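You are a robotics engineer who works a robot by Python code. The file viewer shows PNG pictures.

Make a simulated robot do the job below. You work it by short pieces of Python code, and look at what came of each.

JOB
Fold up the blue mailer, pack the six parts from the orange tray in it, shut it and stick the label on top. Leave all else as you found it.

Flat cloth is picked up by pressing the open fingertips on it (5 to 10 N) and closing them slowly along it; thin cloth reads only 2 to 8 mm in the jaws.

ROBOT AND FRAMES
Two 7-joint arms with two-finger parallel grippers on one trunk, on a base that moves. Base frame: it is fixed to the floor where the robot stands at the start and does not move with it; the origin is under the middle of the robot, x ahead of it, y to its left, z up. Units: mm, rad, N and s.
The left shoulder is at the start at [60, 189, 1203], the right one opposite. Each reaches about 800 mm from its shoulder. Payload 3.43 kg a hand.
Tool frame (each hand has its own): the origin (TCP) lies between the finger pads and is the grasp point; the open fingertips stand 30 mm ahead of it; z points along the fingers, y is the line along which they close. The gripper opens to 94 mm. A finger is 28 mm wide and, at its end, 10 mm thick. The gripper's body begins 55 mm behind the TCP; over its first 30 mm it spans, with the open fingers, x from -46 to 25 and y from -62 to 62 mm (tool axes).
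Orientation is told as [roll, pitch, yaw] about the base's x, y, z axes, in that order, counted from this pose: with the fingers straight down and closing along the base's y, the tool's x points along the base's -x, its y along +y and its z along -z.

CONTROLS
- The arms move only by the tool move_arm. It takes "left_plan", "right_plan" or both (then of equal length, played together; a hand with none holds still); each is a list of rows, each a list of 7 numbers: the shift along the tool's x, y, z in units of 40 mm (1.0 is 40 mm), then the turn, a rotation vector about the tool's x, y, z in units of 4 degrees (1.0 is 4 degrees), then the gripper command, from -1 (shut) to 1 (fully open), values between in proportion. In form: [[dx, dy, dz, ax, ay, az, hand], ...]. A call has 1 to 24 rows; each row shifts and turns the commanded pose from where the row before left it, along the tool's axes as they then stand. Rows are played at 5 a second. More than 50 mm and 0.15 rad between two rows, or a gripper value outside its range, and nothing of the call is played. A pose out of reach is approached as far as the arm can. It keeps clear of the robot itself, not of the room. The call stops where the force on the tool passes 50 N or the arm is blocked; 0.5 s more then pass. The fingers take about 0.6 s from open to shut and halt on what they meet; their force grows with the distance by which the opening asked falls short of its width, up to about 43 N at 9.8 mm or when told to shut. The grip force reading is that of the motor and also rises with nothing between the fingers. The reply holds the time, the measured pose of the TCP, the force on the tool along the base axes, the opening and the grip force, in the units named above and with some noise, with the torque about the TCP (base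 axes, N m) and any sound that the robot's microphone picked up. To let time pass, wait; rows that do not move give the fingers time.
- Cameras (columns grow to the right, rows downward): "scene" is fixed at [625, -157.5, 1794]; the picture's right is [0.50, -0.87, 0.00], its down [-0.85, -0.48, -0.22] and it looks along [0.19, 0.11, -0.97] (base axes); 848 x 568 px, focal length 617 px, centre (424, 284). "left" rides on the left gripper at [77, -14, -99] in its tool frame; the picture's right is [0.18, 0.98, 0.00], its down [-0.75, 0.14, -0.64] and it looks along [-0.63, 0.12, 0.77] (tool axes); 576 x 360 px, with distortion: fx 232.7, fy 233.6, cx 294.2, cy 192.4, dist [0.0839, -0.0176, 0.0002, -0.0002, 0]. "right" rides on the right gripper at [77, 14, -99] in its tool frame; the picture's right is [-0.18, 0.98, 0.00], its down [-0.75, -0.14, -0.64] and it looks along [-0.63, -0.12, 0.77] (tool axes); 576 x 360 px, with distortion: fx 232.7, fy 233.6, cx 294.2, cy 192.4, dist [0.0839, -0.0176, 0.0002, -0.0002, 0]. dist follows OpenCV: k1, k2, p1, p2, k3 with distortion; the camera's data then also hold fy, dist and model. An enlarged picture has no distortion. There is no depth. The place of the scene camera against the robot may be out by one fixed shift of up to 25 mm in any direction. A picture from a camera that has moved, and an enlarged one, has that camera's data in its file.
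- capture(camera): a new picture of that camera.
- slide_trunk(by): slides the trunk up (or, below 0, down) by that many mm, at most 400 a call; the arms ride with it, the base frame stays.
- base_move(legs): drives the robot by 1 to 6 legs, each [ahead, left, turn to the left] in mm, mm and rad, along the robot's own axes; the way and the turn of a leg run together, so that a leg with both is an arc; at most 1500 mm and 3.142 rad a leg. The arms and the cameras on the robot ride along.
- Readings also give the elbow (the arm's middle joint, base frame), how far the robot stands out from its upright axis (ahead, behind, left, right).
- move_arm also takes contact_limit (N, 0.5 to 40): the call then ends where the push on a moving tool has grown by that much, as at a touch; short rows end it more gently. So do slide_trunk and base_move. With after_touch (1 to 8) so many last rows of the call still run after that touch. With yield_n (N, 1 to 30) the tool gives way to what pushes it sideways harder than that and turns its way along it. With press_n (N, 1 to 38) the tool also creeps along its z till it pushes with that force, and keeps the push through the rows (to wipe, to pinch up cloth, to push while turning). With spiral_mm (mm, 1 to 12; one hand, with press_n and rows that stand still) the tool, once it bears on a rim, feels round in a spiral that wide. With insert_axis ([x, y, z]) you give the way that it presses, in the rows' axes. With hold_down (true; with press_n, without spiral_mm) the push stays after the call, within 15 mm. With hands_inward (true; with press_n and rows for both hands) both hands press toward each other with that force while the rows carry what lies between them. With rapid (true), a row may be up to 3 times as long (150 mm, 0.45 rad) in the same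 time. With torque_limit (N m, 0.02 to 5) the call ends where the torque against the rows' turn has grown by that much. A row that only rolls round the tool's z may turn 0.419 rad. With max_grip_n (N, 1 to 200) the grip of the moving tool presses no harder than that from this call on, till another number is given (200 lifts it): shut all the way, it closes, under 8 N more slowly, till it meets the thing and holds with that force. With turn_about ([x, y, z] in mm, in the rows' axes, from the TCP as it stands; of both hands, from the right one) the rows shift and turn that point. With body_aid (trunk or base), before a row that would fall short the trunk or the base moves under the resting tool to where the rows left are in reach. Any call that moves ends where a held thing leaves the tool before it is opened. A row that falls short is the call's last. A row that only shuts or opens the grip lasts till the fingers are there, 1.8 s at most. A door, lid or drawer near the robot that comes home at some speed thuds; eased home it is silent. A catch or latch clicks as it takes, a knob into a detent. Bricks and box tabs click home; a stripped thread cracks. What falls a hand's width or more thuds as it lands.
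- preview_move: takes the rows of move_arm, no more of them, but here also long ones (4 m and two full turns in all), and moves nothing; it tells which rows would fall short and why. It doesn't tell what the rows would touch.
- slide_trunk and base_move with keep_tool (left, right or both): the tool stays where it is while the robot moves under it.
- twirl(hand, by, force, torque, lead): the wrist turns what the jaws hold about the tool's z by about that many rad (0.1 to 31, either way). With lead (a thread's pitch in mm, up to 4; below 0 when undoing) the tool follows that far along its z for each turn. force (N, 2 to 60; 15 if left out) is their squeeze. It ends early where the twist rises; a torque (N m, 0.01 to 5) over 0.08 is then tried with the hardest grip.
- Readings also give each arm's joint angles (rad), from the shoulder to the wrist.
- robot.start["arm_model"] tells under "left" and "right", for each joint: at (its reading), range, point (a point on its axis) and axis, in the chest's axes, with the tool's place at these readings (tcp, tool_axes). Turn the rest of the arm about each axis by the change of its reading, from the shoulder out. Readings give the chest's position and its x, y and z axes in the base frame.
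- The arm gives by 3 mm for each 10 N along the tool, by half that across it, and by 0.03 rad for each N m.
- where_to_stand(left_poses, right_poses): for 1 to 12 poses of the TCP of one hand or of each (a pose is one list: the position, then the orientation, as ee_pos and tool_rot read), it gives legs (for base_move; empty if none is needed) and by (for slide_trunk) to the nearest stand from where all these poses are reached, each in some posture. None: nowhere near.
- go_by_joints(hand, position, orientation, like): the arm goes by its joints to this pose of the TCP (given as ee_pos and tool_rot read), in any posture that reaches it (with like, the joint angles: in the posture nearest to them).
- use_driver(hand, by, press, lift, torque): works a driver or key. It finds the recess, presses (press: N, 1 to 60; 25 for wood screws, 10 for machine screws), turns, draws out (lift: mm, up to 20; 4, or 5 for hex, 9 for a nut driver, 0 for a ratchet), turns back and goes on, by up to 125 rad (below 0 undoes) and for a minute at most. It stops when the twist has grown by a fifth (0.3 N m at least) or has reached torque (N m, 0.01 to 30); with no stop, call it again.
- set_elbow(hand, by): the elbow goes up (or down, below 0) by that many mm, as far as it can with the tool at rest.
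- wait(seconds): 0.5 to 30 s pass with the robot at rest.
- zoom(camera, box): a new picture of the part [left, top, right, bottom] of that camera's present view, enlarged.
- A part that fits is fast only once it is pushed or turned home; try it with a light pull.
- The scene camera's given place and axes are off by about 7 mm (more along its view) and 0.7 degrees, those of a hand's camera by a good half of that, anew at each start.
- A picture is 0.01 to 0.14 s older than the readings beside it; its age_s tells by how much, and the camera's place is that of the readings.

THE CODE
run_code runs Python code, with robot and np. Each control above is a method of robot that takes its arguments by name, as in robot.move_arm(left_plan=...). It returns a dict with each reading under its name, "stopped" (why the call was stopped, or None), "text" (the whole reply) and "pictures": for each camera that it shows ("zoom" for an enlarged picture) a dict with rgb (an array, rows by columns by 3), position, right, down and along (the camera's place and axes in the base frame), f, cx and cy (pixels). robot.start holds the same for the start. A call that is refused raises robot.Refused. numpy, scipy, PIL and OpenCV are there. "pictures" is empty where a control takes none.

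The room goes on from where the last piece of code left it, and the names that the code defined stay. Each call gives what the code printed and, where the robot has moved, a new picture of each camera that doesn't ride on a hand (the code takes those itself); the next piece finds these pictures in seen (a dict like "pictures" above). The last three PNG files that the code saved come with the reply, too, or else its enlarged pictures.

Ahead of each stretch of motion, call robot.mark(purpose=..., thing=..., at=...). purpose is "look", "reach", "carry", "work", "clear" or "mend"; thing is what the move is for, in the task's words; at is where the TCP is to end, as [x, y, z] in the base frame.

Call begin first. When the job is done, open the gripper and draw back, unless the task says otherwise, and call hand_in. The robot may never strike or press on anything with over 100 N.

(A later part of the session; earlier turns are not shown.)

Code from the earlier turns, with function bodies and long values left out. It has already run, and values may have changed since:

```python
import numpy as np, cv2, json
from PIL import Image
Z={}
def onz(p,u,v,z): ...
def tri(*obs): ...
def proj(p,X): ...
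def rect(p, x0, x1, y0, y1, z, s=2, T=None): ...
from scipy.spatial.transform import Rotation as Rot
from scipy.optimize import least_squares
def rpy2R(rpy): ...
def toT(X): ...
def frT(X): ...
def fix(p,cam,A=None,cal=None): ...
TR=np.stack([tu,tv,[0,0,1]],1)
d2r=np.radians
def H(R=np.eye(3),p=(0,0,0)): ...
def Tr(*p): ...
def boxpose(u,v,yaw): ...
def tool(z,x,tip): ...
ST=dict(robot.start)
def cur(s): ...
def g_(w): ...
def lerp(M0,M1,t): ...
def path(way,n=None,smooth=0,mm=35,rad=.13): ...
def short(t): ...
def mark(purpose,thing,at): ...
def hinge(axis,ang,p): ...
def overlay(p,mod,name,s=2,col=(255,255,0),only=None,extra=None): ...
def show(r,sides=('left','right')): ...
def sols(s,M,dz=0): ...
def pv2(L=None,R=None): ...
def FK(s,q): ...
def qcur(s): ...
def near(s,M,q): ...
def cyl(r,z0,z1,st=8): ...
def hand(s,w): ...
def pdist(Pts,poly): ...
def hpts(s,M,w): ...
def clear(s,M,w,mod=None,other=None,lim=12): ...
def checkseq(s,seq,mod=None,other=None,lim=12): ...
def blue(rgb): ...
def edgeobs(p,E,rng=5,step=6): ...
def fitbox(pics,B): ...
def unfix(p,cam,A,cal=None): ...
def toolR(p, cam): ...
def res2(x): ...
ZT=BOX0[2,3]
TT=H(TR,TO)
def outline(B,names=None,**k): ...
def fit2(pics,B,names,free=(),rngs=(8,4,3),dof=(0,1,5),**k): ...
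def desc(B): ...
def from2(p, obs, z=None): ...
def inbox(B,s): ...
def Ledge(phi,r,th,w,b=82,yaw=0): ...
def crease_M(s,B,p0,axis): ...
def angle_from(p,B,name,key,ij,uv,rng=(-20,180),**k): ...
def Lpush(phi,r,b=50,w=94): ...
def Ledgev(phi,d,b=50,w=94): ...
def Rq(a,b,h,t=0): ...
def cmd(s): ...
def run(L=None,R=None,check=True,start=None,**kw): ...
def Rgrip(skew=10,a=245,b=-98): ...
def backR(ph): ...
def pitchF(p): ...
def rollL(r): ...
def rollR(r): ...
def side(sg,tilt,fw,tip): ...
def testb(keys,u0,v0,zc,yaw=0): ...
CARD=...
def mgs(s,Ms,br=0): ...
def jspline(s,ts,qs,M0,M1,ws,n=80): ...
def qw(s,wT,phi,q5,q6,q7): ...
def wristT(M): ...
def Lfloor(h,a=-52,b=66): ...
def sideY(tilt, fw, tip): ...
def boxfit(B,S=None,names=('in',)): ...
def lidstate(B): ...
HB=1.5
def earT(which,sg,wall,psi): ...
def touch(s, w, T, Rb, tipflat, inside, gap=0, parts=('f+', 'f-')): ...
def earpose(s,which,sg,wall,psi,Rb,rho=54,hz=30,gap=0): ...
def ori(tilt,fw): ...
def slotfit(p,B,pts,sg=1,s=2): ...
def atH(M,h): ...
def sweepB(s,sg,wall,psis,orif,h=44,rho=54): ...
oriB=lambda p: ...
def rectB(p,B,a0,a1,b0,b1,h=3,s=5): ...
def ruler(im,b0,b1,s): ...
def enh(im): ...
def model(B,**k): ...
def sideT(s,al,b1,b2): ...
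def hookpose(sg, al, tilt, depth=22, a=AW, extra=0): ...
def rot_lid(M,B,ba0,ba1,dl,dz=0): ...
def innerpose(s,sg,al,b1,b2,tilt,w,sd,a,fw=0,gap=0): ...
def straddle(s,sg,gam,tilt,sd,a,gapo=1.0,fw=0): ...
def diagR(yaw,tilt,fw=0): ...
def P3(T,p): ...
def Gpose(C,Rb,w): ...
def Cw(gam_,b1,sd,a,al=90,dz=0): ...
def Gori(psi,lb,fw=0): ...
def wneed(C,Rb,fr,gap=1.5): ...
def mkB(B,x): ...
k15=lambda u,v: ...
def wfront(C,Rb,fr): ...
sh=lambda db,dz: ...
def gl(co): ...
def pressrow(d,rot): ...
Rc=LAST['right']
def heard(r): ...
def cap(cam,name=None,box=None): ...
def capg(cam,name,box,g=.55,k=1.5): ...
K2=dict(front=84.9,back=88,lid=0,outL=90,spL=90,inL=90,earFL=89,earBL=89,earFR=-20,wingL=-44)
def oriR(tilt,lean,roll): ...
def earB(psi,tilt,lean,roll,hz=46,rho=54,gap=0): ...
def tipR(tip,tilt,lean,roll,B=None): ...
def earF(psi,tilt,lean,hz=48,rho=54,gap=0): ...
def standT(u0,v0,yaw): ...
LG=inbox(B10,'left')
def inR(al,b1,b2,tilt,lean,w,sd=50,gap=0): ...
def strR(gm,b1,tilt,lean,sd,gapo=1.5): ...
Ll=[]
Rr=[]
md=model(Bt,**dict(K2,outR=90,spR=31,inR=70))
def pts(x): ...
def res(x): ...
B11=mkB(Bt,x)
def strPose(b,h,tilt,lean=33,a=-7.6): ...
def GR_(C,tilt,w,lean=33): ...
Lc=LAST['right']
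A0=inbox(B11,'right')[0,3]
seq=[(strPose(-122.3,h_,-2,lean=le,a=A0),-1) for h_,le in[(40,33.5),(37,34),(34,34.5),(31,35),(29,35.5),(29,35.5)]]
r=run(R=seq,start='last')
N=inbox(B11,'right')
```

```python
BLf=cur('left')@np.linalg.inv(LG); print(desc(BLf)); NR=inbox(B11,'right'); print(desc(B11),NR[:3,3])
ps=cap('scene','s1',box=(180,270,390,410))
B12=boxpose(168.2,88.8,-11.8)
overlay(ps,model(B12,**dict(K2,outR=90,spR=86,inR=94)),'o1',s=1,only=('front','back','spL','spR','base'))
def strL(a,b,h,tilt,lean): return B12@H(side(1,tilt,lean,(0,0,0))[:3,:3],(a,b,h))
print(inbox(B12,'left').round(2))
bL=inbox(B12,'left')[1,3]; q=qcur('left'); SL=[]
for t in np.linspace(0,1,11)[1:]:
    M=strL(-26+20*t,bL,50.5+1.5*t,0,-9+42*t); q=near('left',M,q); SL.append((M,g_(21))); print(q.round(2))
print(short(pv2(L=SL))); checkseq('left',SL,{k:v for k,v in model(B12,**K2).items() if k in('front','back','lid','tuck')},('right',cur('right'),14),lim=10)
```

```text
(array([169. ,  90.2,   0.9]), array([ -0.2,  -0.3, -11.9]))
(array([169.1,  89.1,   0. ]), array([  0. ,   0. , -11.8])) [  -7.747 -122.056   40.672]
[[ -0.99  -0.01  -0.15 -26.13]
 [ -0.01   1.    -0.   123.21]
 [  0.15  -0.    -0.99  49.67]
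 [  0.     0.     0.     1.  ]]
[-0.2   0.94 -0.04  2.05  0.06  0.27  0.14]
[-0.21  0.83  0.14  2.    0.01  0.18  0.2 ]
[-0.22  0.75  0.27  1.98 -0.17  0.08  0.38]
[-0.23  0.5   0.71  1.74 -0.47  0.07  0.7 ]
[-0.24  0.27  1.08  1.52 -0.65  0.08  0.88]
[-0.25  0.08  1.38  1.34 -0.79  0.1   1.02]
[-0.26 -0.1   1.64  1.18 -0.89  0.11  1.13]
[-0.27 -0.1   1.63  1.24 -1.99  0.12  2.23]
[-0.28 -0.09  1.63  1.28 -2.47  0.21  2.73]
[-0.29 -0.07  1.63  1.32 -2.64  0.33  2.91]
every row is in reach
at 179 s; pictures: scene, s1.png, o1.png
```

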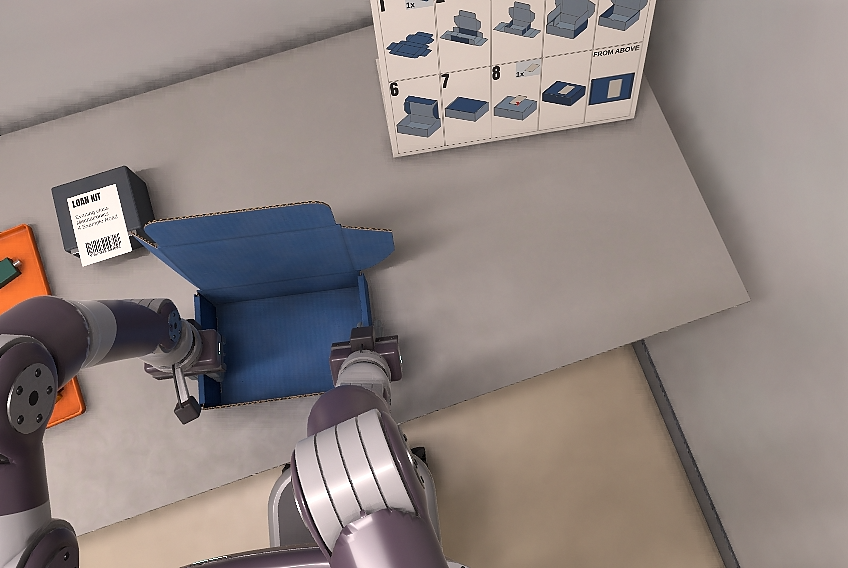

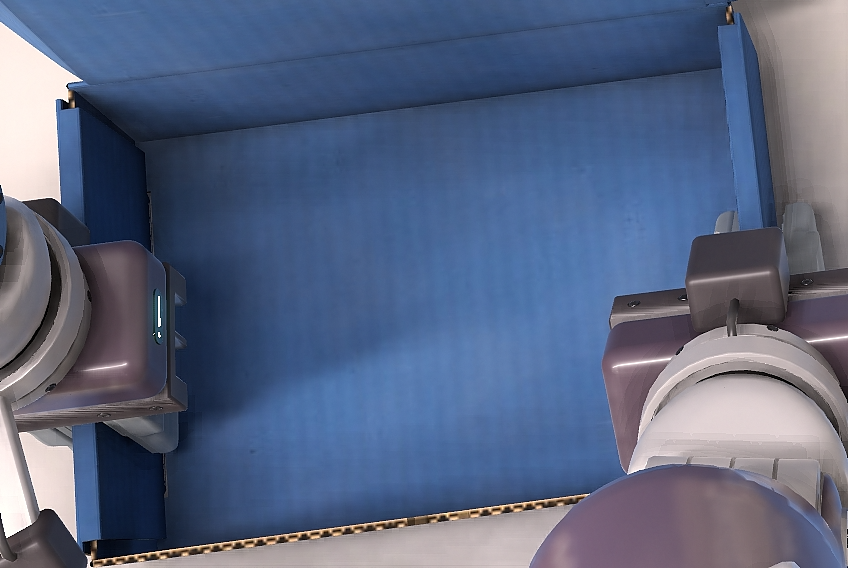

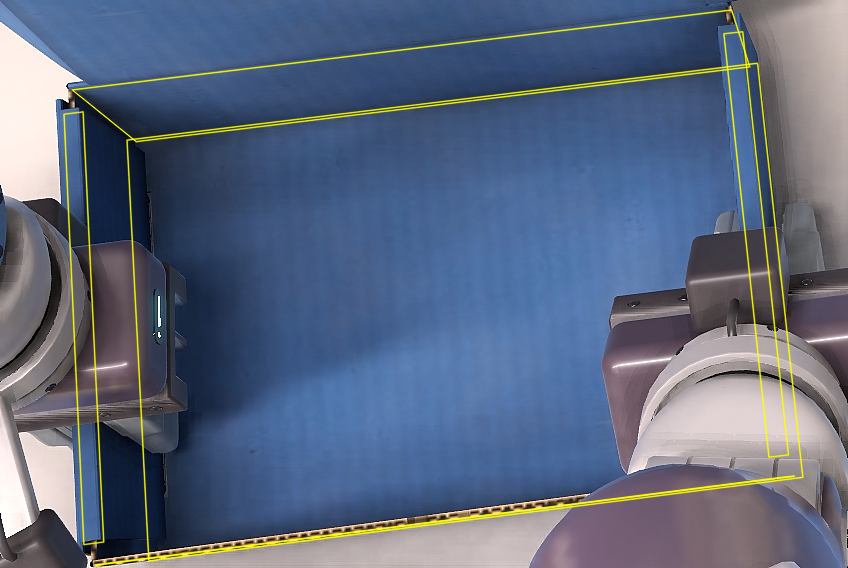

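```python
a=capg('scene','s2',(188,286,230,336),.6,1); b=capg('left','l2',(296,66,356,104),.5)
for b1 in(70,78,86):
    Sp=sideT(1,90,b1,180-b1)[1]; uv=proj(b,[P3(BLf@Sp,(-78.5,205.4,0)),P3(BLf@Sp,(-78.5,198.6,0))])*1.5; print(b1,uv.round(),np.degrees(np.arctan2(*(uv[1]-uv[0])[::-1])).round(1))
```

```text
70 [[390. 442.]
 [630. 477.]] 8.4
78 [[366. 431.]
 [622. 476.]] 9.8
86 [[347. 422.]
 [614. 474.]] 11.0
at 179 s; pictures: s2.png, l2.png
```

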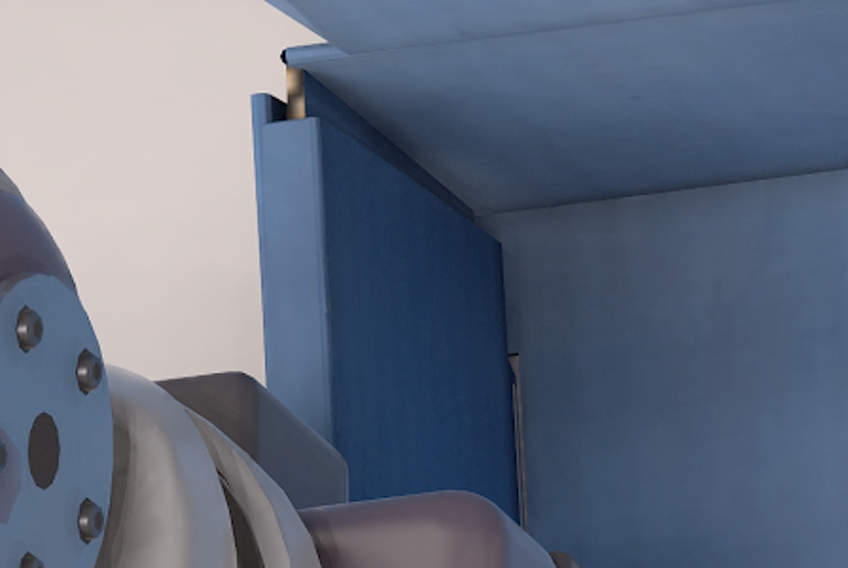

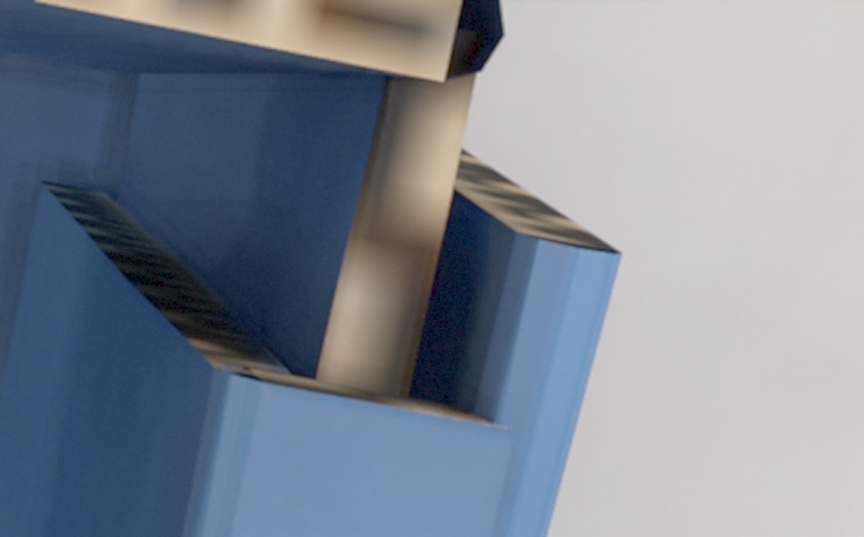

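```python
Mc=cur('left').copy(); Nl=np.linalg.inv(BLf)@Mc; print(Nl[:3,3])
def atL(a,b,h): M=Nl.copy(); M[:3,3]=(a,b,h); return BLf@M
a_,b_,h_=Nl[:3,3]
seq=[(Mc,g_(24)),(atL(a_,b_,h_+22),g_(24)),(atL(a_+3,b_,h_+48),g_(24)),(atL(a_+8,b_-1,h_+68),g_(22)),(atL(a_+12,113.5,h_+70),-1),(atL(a_+12,113.5,h_+64),-1)]
mark('reach','blue mailer: top of the left wall',seq[-1][0])
r=run(L=seq); pl=cap('left','l1')
print('tip low',P3(inbox(BLf,'left'),(-14,0,30)).round(1))
seq=[(atL(a_+12,113.5,h_+d),-1) for d in(60,57,54,51,48,46,46)]
mark('work','blue mailer: press the left tabs home',atL(a_+12,113.5,h_+58))
r=run(L=seq,start='last'); heard(r); print('tip low',P3(inbox(BLf,'left'),(-14,0,30)).round(1))
b=capg('left','l2',(230,60,390,200),.5)
```

```text
[-26.546 121.402  49.372]
t 180.7 stopped None ["left joints allow a turn about the tool's z of: [3.142, -2.793]", 'stops so far: 2, the hardest at 67 N']
left T [179.7 204.  115.3] err [ 2.  -0.8  1.5] 0.2deg F [-0.9 -1.4  0.2] M [ 0.04  0.02 -0.04] w 0.1 32.9 q [-0.21  0.88 -0.2   2.06  0.07  0.56  0.16]
tip low [ -3.4 113.3  83. ]
t 182.2 stopped None ["left joints allow a turn about the tool's z of: [3.142, -2.793]", 'stops so far: 2, the hardest at 67 N']
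left T [180.2 203.3 105.2] err [ 2.5 -1.5  9.4] 0.3deg F [-4.1  0.5 22.8] M [ 0.16 -0.09  0.05] w 0.1 33.2 q [-0.21  0.9  -0.19  2.05  0.06  0.53  0.16]
tip low [ -2.7 112.8  72.9]
at 182 s; pictures: scene, l1.png, l2.png
```

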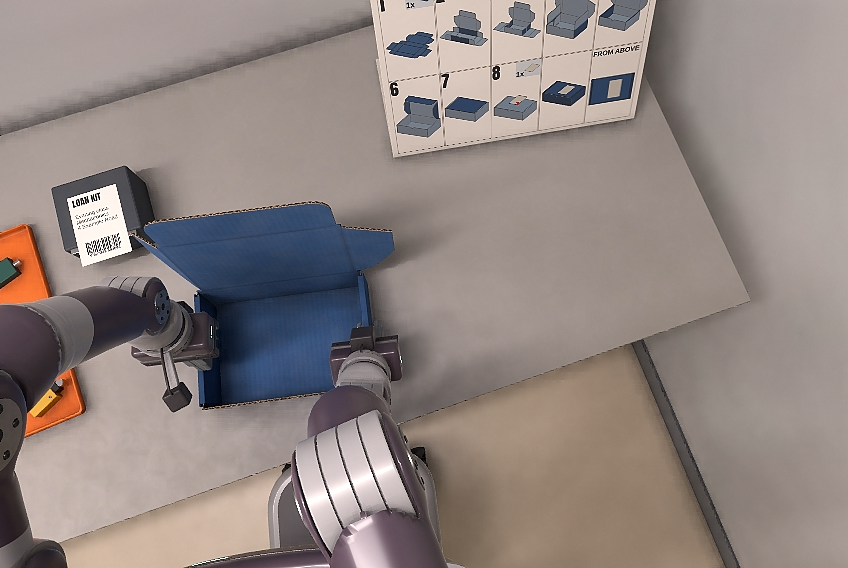

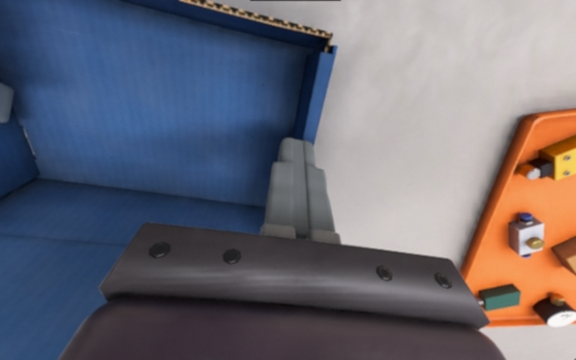

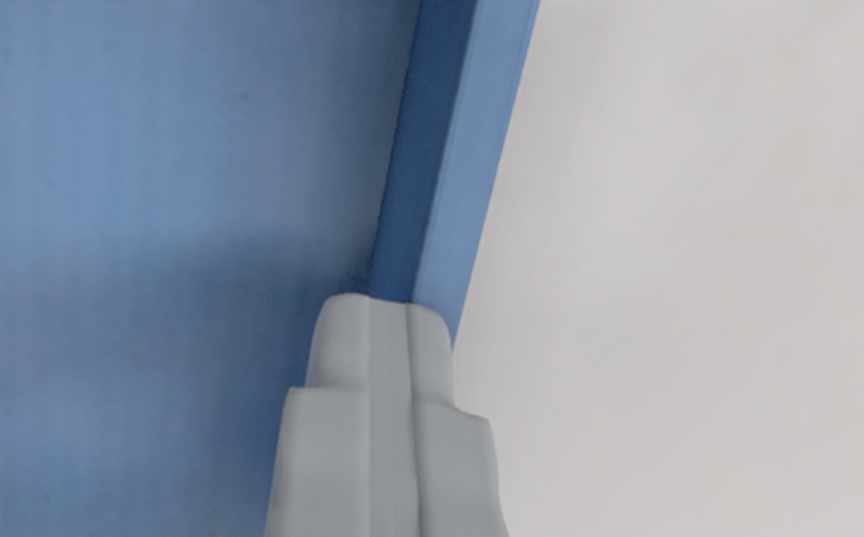

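```python
seq=[(atL(a_+11,114.5,h_+43.5),-1),(atL(a_+10.5,115.5,h_+41),-1),(atL(a_+10.5,115.5,h_+41),-1),(atL(a_+10.5,115.5,h_+41),-1)]
r=run(L=seq,start='last'); heard(r); print('tip low',P3(inbox(BLf,'left'),(-14,0,30)).round(1))
b=capg('left','l2',(290,15,370,65),.5); a=capg('scene','s2',(188,286,230,336),.6,1); c=capg('left','l3',(0,80,90,200),.5)
```

```text
t 183.1 stopped None ["left joints allow a turn about the tool's z of: [3.142, -2.793]", 'stops so far: 2, the hardest at 67 N']
left T [179.5 203.3 103.8] err [ 2.8 -3.7 13. ] 0.8deg F [-3.2 -2.3 31.3] M [ 0.11 -0.21 -0.01] w 0.1 33.4 q [-0.21  0.9  -0.19  2.06  0.06  0.52  0.17]
tip low [ -3.  112.8  71.6]
at 183 s; pictures: scene, l2.png, s2.png, l3.png
```

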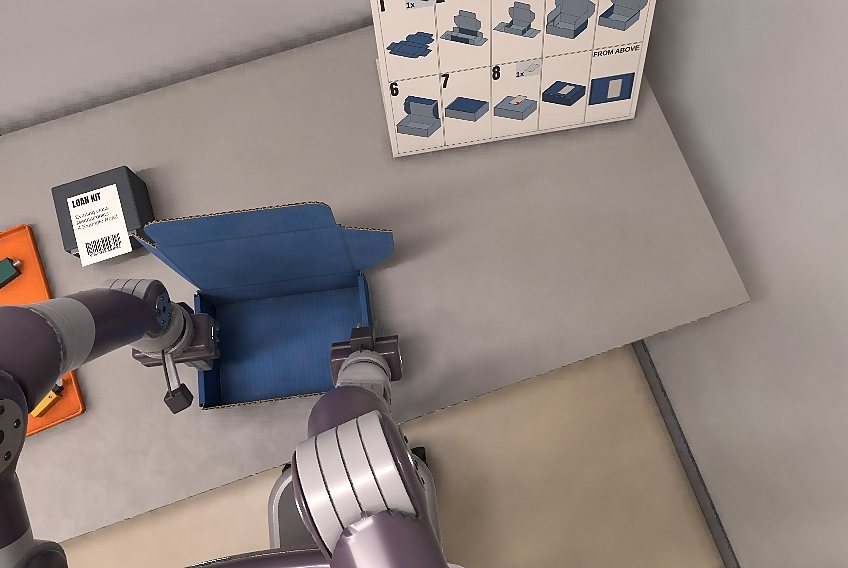

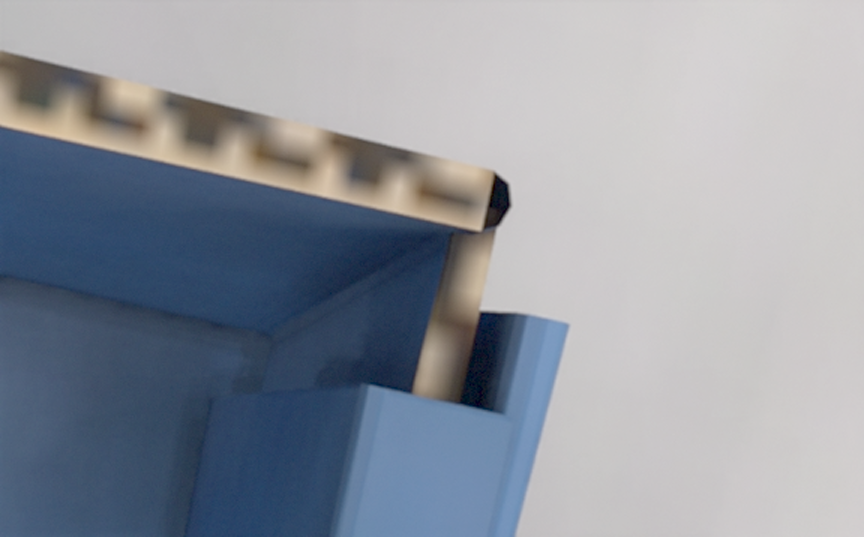

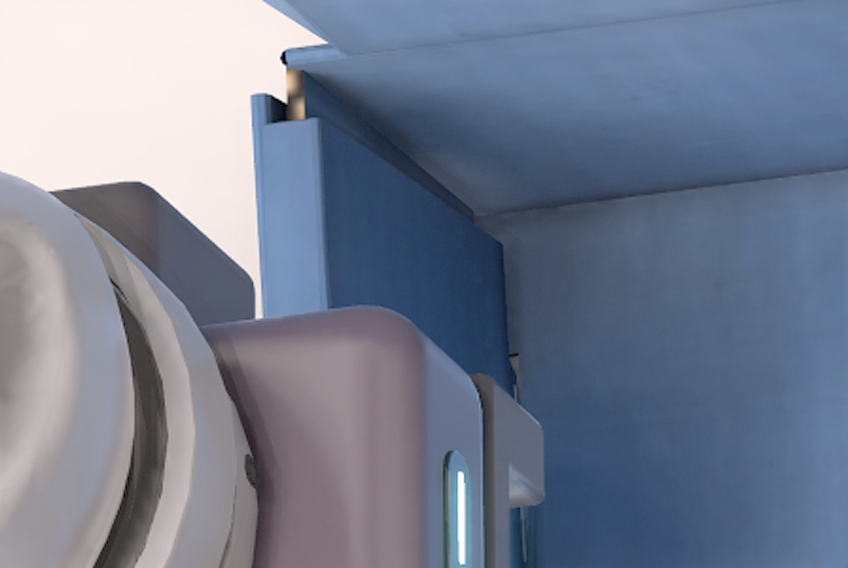

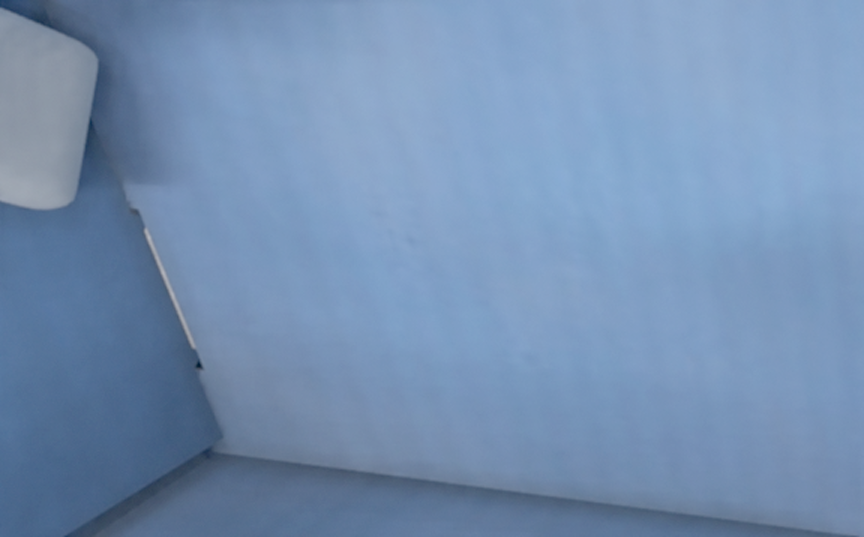

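```python
a=cap('left','lt',box=(470,100,576,340)); b=cap('scene','st',box=(0,225,110,450))
print([k for k in Z]); p0=fix(robot.start['pictures']['scene'],'scene') if 'pictures' in robot.start else None
for k in robot.start['pictures']: print(k,robot.start['pictures'][k]['rgb'].shape,toT(robot.start['pictures'][k]['position']).round())
Image.fromarray(np.hstack([robot.start['pictures'][k]['rgb'] for k in('left','right')])).save('st0.png')
```

```text
['c1', 'c2', 'c3', 'b1', 'b2', 'b3', 'l1', 't1', 't2', 'lz', 'rz', 'g1', 'c4', 'f1', 'f2', 'rf1', 'rf2', 'lf1', 'lf2', 'L1', 'R1', 'L1z', 'L2', 'R2', 'R3', 'R3f', 'L4', 'S4', 'S5', 'L5', 'L6', 'L7', 'S7', 'L7b', 'S7b', 'R7', 'S8', 'L8', 'L9', 'R9', 'L10', 'S10', 'L10z', 'L11', 'S12', 'R12', 'R12z', 'R13', 'S13', 'S14', 'L14', 'S15', 'L15', 'S16', 'L16', 'S', 'L17', 'L18', 'S18', 'R18', 'L19', 'L20', 'S20', 'L21', 'S21', 'S21r', 'L22', 'L23', 'L24', 'Sw', 'L25', 'S25', 'L26', 'S26', 'L27', 'S27', 'L28', 'S28', 'L29', 'S29', 'L29z', 'L29y', 'S29z', 'S30', 'S31', 'L31', 's0', 'l0', 'r0', 'l2', 's1', 'l3', 'l4', 's2', 'l5', 'sa', 'sb', 'sc', 'r1', 'r2', 'sz', 'ltray0', 'lt', 'st']
scene (568, 848, 3) [-14. -47. 973.]
right (360, 576, 3) [-246.  259.  309.]
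left (360, 576, 3) [114. 395. 280.]
at 183 s; pictures: lt.png, st.png, st0.png
```

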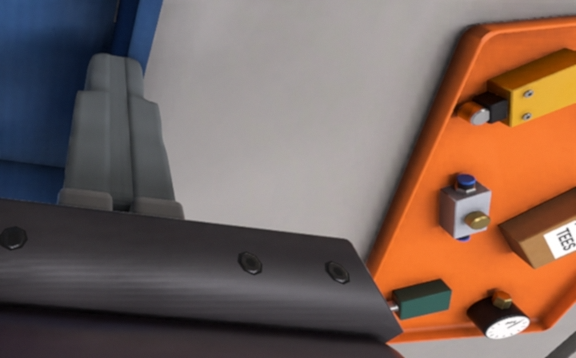

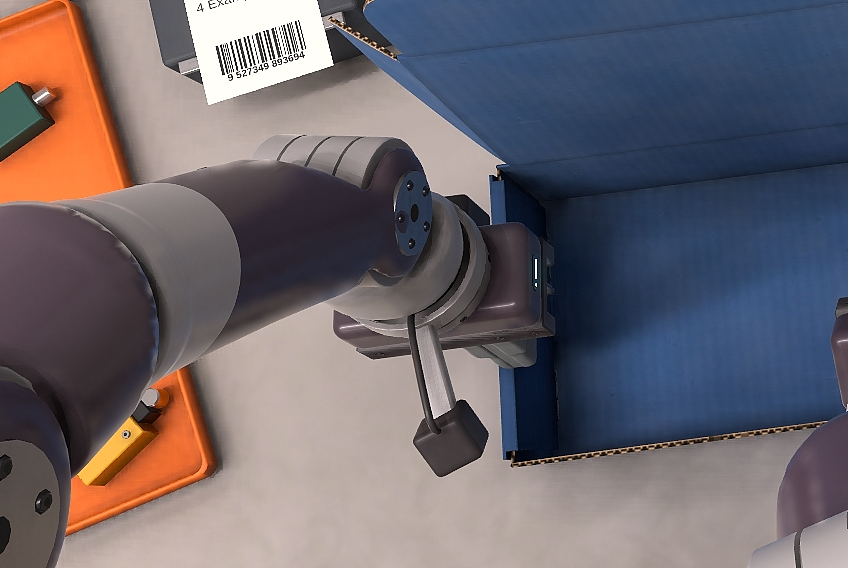

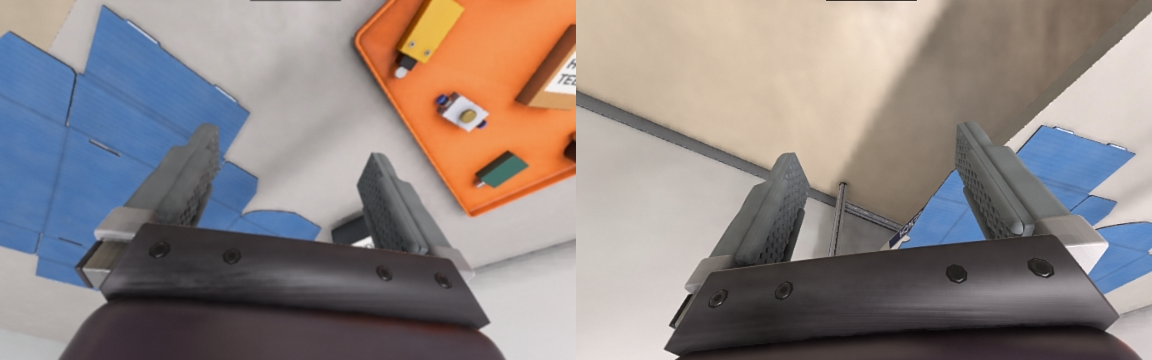

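```python
S0=robot.start; pL0=fix(S0['pictures']['left'],'left',rpy2R(S0['left_tool_rot'])); Z['lstart']=pL0; sz=Z['sz']; lt=Z['lt']
def triT(*o): X,e=tri(*o); return toT(X).round(1),e
print('screw1',triT((sz,76,438),(lt,526,117),(pL0,429,54))); print('screw2',triT((sz,91,453),(lt,527,94),(pL0,411,45)))
print('brass knob',triT((sz,39,343),(lt,479,222),(pL0,468,116)))
print('green cap',triT((sz,35,206),(lt,393,309),(pL0,476,185)))
print('tray corner',triT((sz,156,478),(lt,478,26),(pL0,355,40)))
ims=[rect(p,140,500,380,660,25,2,T=frT) for p in(sz,lt,pL0)]
Image.fromarray(np.hstack(ims)).save('ra.png')
```

```text
screw1 (array([226.7, 467.8,  20.7]), [1.1, 0.3, 1.0])
screw2 (array([209.7, 457.7,  21.3]), [0.5, 0.6, 0.1])
brass knob (array([313.3, 479.9,  24.7]), [0.6, 0.9, 0.8])
green cap (array([435.3, 467. ,  15.5]), [2.6, 2.4, 1.3])
tray corner (array([174.9, 420.4,   6.1]), [1.2, 2.0, 2.1])
at 183 s; pictures: ra.png
```

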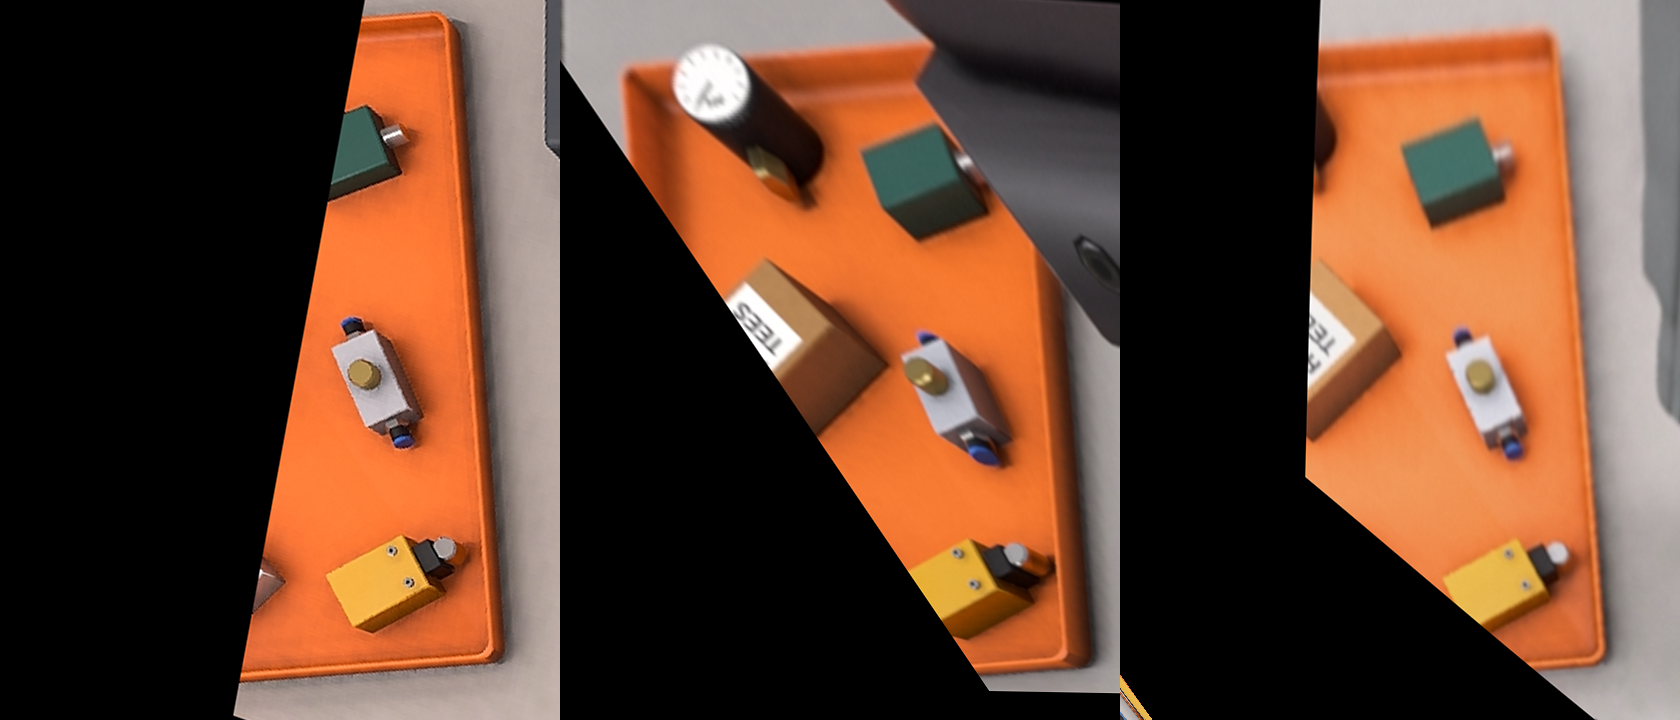

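```python
BX=boxpose(168.8,89.6,-11.85); K2.update(outR=90,spR=86,inR=94,earBR=90,earFR=90,back=85.4,lid=-3.3,front=86.4)
def lidT(B,back,lid):   # frame at the lid's hinge: x along the lid, y = b, z = inner normal; mid-plane at z=0
    return B@hinge('y',-back,(82.5,0))@hinge('y',-lid,(154.3,0))@Tr(154.3,0,HB)
def sideRb(sg,dn=15): # tool pointing inward, closing along the lid's normal, camera toward the hinge (down)
    return tool((-np.sin(d2r(dn)),-sg*np.cos(d2r(dn)),0),(-1,0,0),(0,0,0))[:3,:3]
LT=lidT(BX,85.4,-3.3); Rpark=LT@H(sideRb(-1),(85,-228,-54))
print(mgs('right',[Rpark],-1),near('right',Rpark,np.array([.4,1.2,.5,.8,-2,-1.7,.5])).round(2),wristT(Rpark).round())
Rc=cur('right').copy()
wayR=[(Rc,26),(Rc@Tr(0,0,-45),26),(Rc@Tr(0,0,-92),26),(tipR((5,-185,125),35,18,25,BX),40),(tipR((70,-215,145),60,3,65,BX),70),(Rpark,70)]
def down(u,v,h,xang,lean=0):
    x_=np.array([np.cos(d2r(xang)),np.sin(d2r(xang)),0]); az=np.arctan2(v-350,u+143)
    Rl=Rot.from_rotvec(np.array([np.sin(az),-np.cos(az),0])*d2r(lean)).as_matrix()
    return TT@H(Rl@tool((0,0,-1),x_,(0,0,0))[:3,:3],(u,v,h))
Lh=down(208,477,140,120); Lc=cur('left').copy()
wayL=[(Lc,0),(Tr(0,0,32)@Lc,15),(lerp(Tr(0,0,45)@Lc,Lh,.3),50),(Lh,62)]
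Rr=[(Rc,g_(26))]+path(wayR,smooth=14,mm=32); Ll=[(Lc,-1)]+path(wayL,n=len(Rr)-1,smooth=10)
md=dict(model(BX,**K2),**CARD); checkseq('right',Rr[3:],md,None,lim=10); checkseq('left',Ll[3:],md,None,lim=10)
q=qcur('left'); print([near('left',m,q)[5].round(2) for m,g in Ll]); print(len(Rr),mgs('right',[m for m,g in Rr],-1)); print(short(pv2(L=Ll,R=Rr)))
```

```text
Traceback (most recent call last):
  File "code166", line 7, in <module>
    print(mgs('right',[Rpark],-1),near('right',Rpark,np.array([.4,1.2,.5,.8,-2,-1.7,.5])).round(2),wristT(Rpark).round())
                                  ~~~~^^^^^^^^^^^^^^^^^^^^^^^^^^^^^^^^^^^^^^^^^^^^^^^^^^^
  File "code26", line 21, in near
    Q,mg=sols(s,M); return Q[np.argmin(((Q-q)**2).sum(1)-0*mg)]
                             ~~~~~~~~~^^^^^^^^^^^^^^^^^^^^^^^^
ValueError: attempt to get argmin of an empty sequence
at 183 s; pictures: none, as the robot has not moved
```

```python
print(desc(Rpark),wristT(Rpark).round(), Rpark[:3,:3].T@TR)
def sideRb(sg,dn=15,yw=0): # tool pointing inward, closing along the lid's normal, camera toward the hinge (down); yw: fingers turned toward the back
    return tool((-np.sin(d2r(dn)),-sg*np.cos(d2r(dn)),-np.tan(d2r(yw))),(-1,0,0),(0,0,0))[:3,:3]
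def mgz(s,M,br,dz):
    Q,mg=sols(s,M,dz); ok=Q[:,5]*br>.1 if len(Q) else []
    return round(float(mg[ok].max()),2) if len(Q) and ok.any() else -1
for dn in(15,30):
  for yw in(0,15,30):
    print(dn,yw,[[mgz(s_,LT@H(sideRb(sg,dn,yw),(85,sg*o,n_)),-1,0) for o,n_ in((228,-54),(195,-40),(146,22),(90,0))] for s_,sg in(('right',-1),('left',1))])
```

```text
(array([ 272.1, -165. ,  149.8]), array([ 151.8,   73.1, -129. ])) [ 239. -360.  202.] [[-0.183 -0.226 -0.957]
 [-0.969  0.203  0.137]
 [ 0.164  0.953 -0.256]]
15 0 [[-1, 0.28, 0.47, 0.52], [0.17, 0.31, 0.48, 0.53]]
15 15 [[0.49, 0.56, 0.66, 0.7], [0.51, 0.58, 0.66, 0.71]]
15 30 [[0.71, 0.74, 0.76, 0.81], [0.72, 0.75, 0.77, 0.82]]
30 0 [[0.33, 0.45, 0.66, 0.71], [0.35, 0.48, 0.67, 0.72]]
30 15 [[0.66, 0.74, 0.87, 0.92], [0.69, 0.76, 0.88, 0.93]]
30 30 [[0.91, 0.95, 0.91, 0.94], [0.92, 0.96, 0.92, 0.94]]
at 183 s; pictures: none, as the robot has not moved
```

```python
Rpark=LT@H(sideRb(-1,28,8),(96,-226,-50))
Rc=cur('right').copy()
wayR=[(Rc,26),(Rc@Tr(0,0,-45),26),(Rc@Tr(0,0,-92),26),(tipR((5,-185,125),35,18,25,BX),40),(tipR((70,-218,140),54,5,65,BX),70),(Rpark,70)]
def down(u,v,h,xang,lean=0):
    x_=np.array([np.cos(d2r(xang)),np.sin(d2r(xang)),0]); az=np.arctan2(v-350,u+143)
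    Rl=Rot.from_rotvec(np.array([np.sin(az),-np.cos(az),0])*d2r(lean)).as_matrix()
    return TT@H(Rl@tool((0,0,-1),x_,(0,0,0))[:3,:3],(u,v,h))
print((down(400,350,0,180,20)[:3,2]@TR).round(2))
Lh=down(208,477,140,120); Lc=cur('left').copy()
wayL=[(Lc,0),(Tr(0,0,32)@Lc,15),(lerp(Tr(0,0,45)@Lc,Lh,.3),50),(Lh,62)]
Rr=[(Rc,g_(26))]+path(wayR,smooth=14,mm=32); Ll=[(Lc,-1)]+path(wayL,n=len(Rr)-1,smooth=10)
md=dict(model(BX,**K2),**CARD); checkseq('right',Rr[3:],md,None,lim=10); checkseq('left',Ll[3:],md,None,lim=10)
q=qcur('left'); print([near('left',m,q)[5].round(2) for m,g in Ll]); print(len(Rr),mgs('right',[m for m,g in Rr],-1)); print(short(pv2(L=Ll,R=Rr)))
```

```text
[ 0.34  0.   -0.94]
[np.float64(0.53), np.float64(0.58), np.float64(0.61), np.float64(0.57), np.float64(0.56), np.float64(0.56), np.float64(0.55), np.float64(0.51), np.float64(0.5), np.float64(0.49), np.float64(0.45), np.float64(0.44), np.float64(0.46), np.float64(0.45), np.float64(0.44), np.float64(0.43), np.float64(0.45), np.float64(0.44)]
18 [0.73, 0.66, 0.53, 0.44, 0.41, 0.45, 0.49, 0.57, 0.67, 0.74, 0.81, 0.76, 0.7, 0.65, 0.61, 0.62, 0.59, 0.51]
every row is in reach
at 183 s; pictures: scene
```

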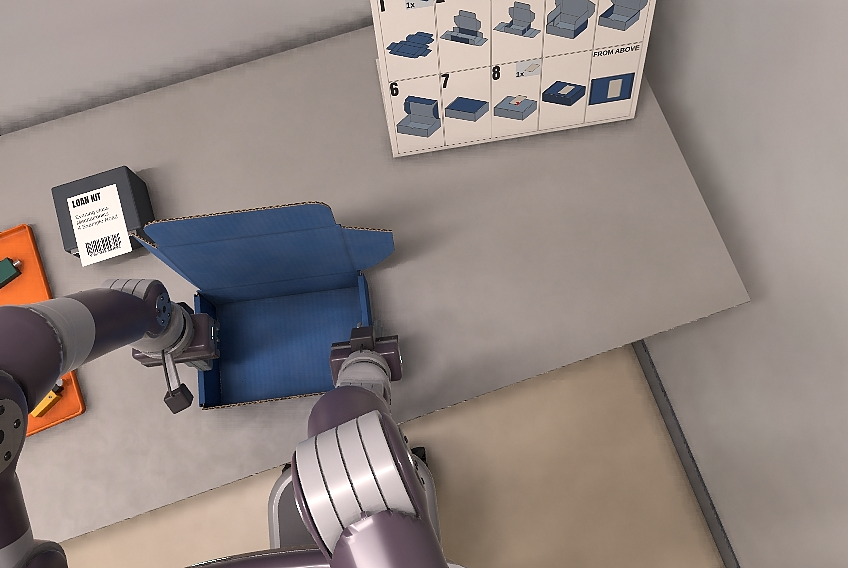

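```python
mark('reach','yellow limit switch in the orange tray',Lh)
r=run(L=Ll,R=Rr,start='last',max_grip_n=200); heard(r)
pl=cap('left','h1'); Image.fromarray(rect(pl,120,500,380,700,22,2.5,T=frT)).save('ra.png'); pr=cap('right','r1')
```

```text
t 188.4 stopped None ["left joints allow a turn about the tool's z of: [1.571, -4.363]", "right joints allow a turn about the tool's z of: [1.92, -4.014]", 'stops so far: 2, the hardest at 67 N']
left T [209.9 475.  142.1] err [ 1.9 -2.   2.1] 0.4deg F [-0.3 -0.4  0.1] M [-0.   -0.03  0.02] w 62.7 0.1 q [ 0.55  0.74 -0.14  2.11 -0.01  0.43 -1.37]
right T [ 267.9 -165.1  164.2] err [-2.2 -2.5  2.9] 1.0deg F [ 0.1 -0.1  0.2] M [0.04 0.   0.01] w 70.4 0.0 q [ 0.43  1.22  0.05  1.03 -2.17 -1.45  0.94]
at 188 s; pictures: scene, h1.png, ra.png, r1.png
```

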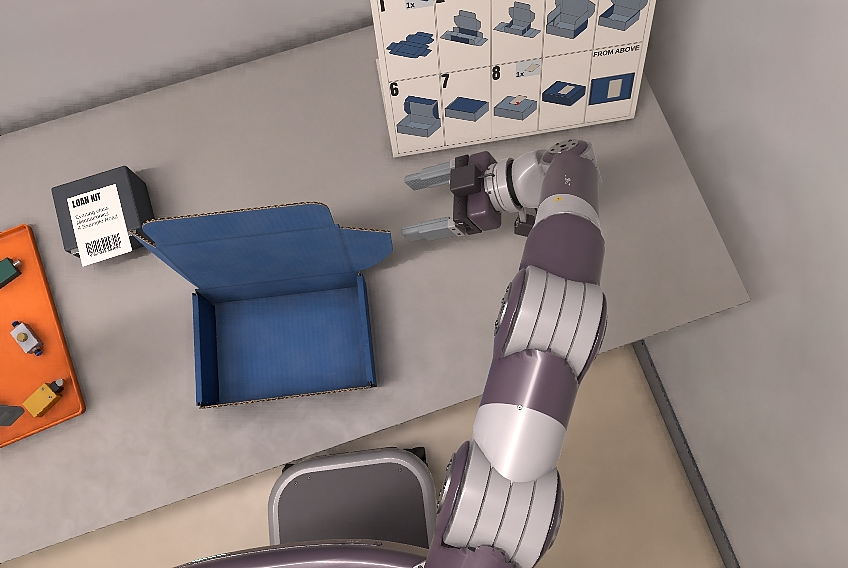

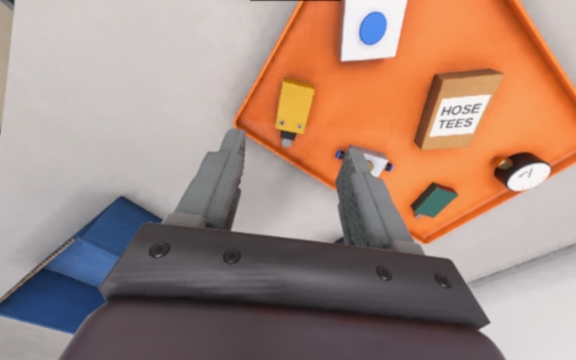

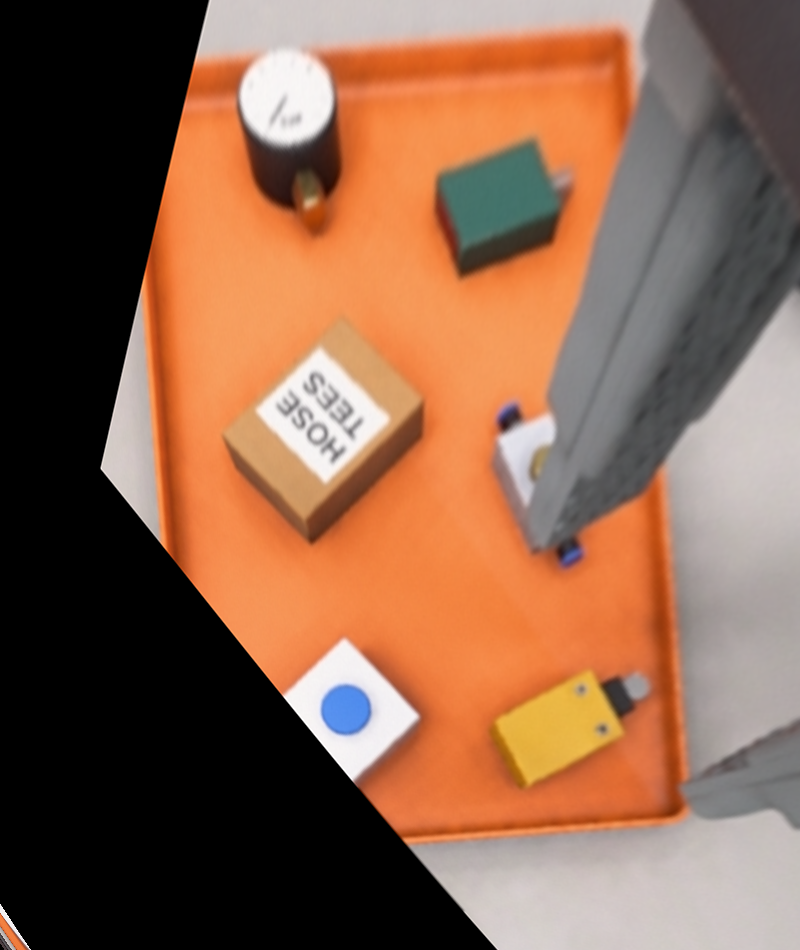

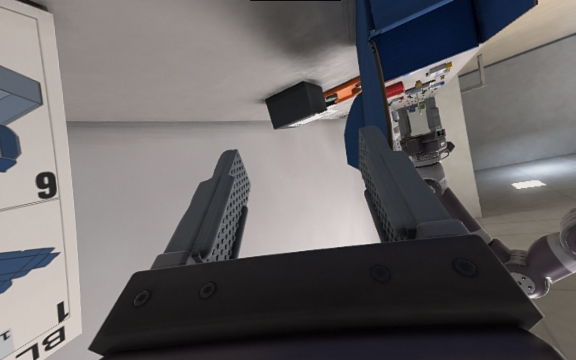

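```python
za=cap('left','za',box=(240,0,480,150)); zb=cap('left','zb',box=(390,55,576,230)); sbx=cap('scene','sbx',box=(170,250,410,420))
```

```text
at 188 s; pictures: za.png, zb.png, sbx.png
```

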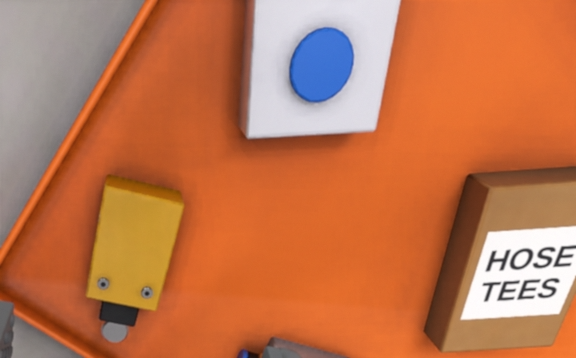

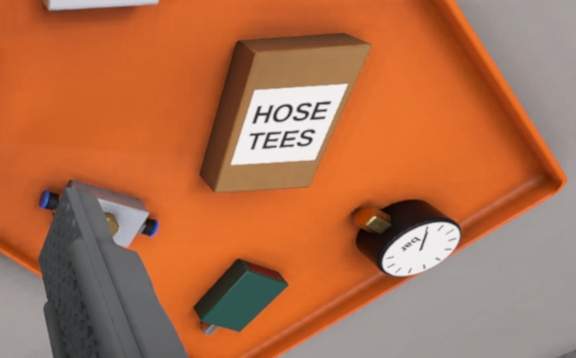

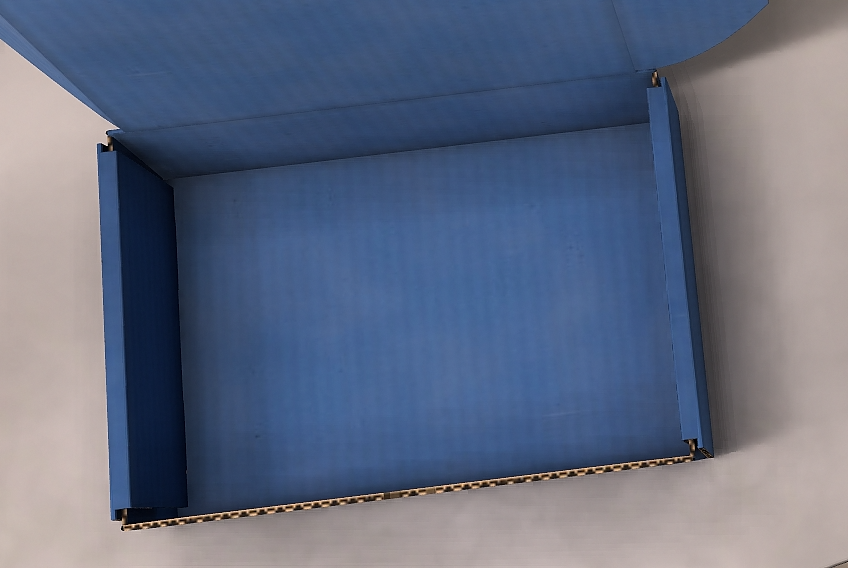

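```python
za=Z['za']; zb=Z['zb']; sbx=Z['sbx']
print('screw2',triT((za,103,283),(lt,527,94),(pL0,411,45)),triT((za,103,283),(sz,91,453))); print('screw1',triT((za,146,292),(lt,526,117),(pL0,429,54)),triT((za,146,292),(sz,76,438)))
print('carton',triT((zb,214,191),(lt,516,240)),triT((zb,309,186),(lt,534,267)),'foot',triT((zb,200,175),(lt,500,224)))
print('gauge',triT((zb,420,250),(lt,507,326)))
oz=lambda p,uv,h: toT(onz(p,*uv,ZT+h))[:2].round(1)
for h in(21,): print('yellow',[oz(za,uv,h) for uv in[(105,186),(184,203),(155,310),(87,298),(114,333)]],'foot',[oz(za,uv,2) for uv in[(107,177),(181,192)]])
print('carton',[oz(zb,uv,30) for uv in[(254,54),(371,44),(309,186),(214,191)]],[oz(zb,uv,2) for uv in[(236,42),(342,34),(200,175)]])
print('white',[oz(za,uv,25) for uv in[(247,138),(376,130),(322,64)]])
def pts(x):
    B=mkB(BX,x); ba,fr=x[3:]; Kk=hinge('y',-ba,(82.5,0)); F=hinge('y',fr,(-82.5,0))
    return [(sbx,P3(B,(82.7,126.5,75)),(98,146)),(sbx,P3(B,(-82.7,126.5,75)),(112,519)),(sbx,P3(B,(78.5,-118,75.5)),(648,88)),(sbx,P3(B,(-78.5,-118,75.5)),(682,439)),(sbx,P3(B@F,(-153.7,122.5,1.5)),(124,527)),(sbx,P3(B@F,(-153.7,-122.5,1.5)),(692,459)),(sbx,P3(B@Kk,(154.3,122.4,1.5)),(108,133)),(sbx,P3(B@Kk,(154.3,-122.4,1.5)),(655,72)),(sbx,P3(B,(-82.7,-127,1.5)),(713,457))]
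def res(x):
    r=[]
    for p,X,uv in pts(x):
        d=(X-p['position'])@p['along']; r+=list((proj(p,X)[0]-uv)*d/p['f'])
    return np.array(r)
s=least_squares(res,[0,0,0,85,86],loss='soft_l1'); print(s.x.round(1),s.fun.round(1)); print(desc(mkB(BX,s.x))); BS=mkB(BX,s.x)
```

```text
screw2 (array([209.9, 458.3,  20.3]), [0.9, 0.7, 0.4]) (array([209.4, 458.7,  20. ]), [0.2, 0.2])
screw1 (array([226.2, 467.5,  21.1]), [1.5, 0.5, 1.3]) (array([225. , 467.4,  20.9]), [0.4, 0.4])
carton (array([342.3, 530.9,  19. ]), [0.1, 0.1]) (array([375. , 564. ,  20.8]), [0.2, 0.2]) foot (array([339.9, 530.7,   3.9]), [0.2, 0.2])
gauge (array([458.2, 585.3,  24.2]), [0.4, 0.4])
yellow [array([186.6, 488.2]), array([212.5, 502.6]), array([232.7, 463.9]), array([207.9, 449.8]), array([226.4, 444.7])] foot [array([187.8, 487. ]), array([213.5, 501.7])]
carton [array([288.1, 576.3]), array([320.6, 609. ]), array([366.2, 563. ]), array([333.3, 531.3])] [array([294.2, 578.3]), array([327.6, 611.3]), array([341.7, 530.5])]
white [array([213.2, 532.4]), array([244.4, 562.3]), array([215.6, 562. ])]
[ 2.4  2.7 -0.3 86.5 86.5] [ 0.1 -1.3  0.3 -0.2 -1.   0.5 -0.7  0.5  0.2  0.1  0.5 -0.2  0.2  0.4 -0.3 -0.3  0.4  0.2]
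(array([171.7,  91.8,   0. ]), array([  0. ,   0. , -12.2]))
at 188 s; pictures: none, as the robot has not moved
```

```python
BX=boxpose(170,90.5,-12); K2.update(back=86.5,front=86.5,lid=-4)
def grab(name,G,wo,force=20):
    Mc=cur('left'); up=Tr(0,0,32)@G
    seq=path([(Mc,ST['left_gripper_width']),(up,wo),(G,wo)],smooth=8,mm=26)
    mark('reach',name,G)
    r=run(L=seq+[(G,-1)],max_grip_n=force)
    print('grasp',toT(cur('left')[:3,3]).round(1),'w',ST['left_gripper_width']); return r
G=down(213,470.3,37.5,119); r=grab('yellow limit switch',G,42)
pl=cap('left','l1')
```

```text
t 190.9 stopped None ["left joints allow a turn about the tool's z of: [1.571, -4.363]", 'stops so far: 2, the hardest at 67 N']
left T [211.4 470.2  36.7] err [-1.6 -0.1 -0.8] 0.3deg F [-0.3 -0.5 -0.2] M [-0.01  0.01  0.02] w 29.1 21.4 q [ 0.53  0.99 -0.04  1.98  0.02  0.2  -1.41]
grasp [211.4 470.2  36.7] w 29.1
at 191 s; pictures: scene, l1.png
```

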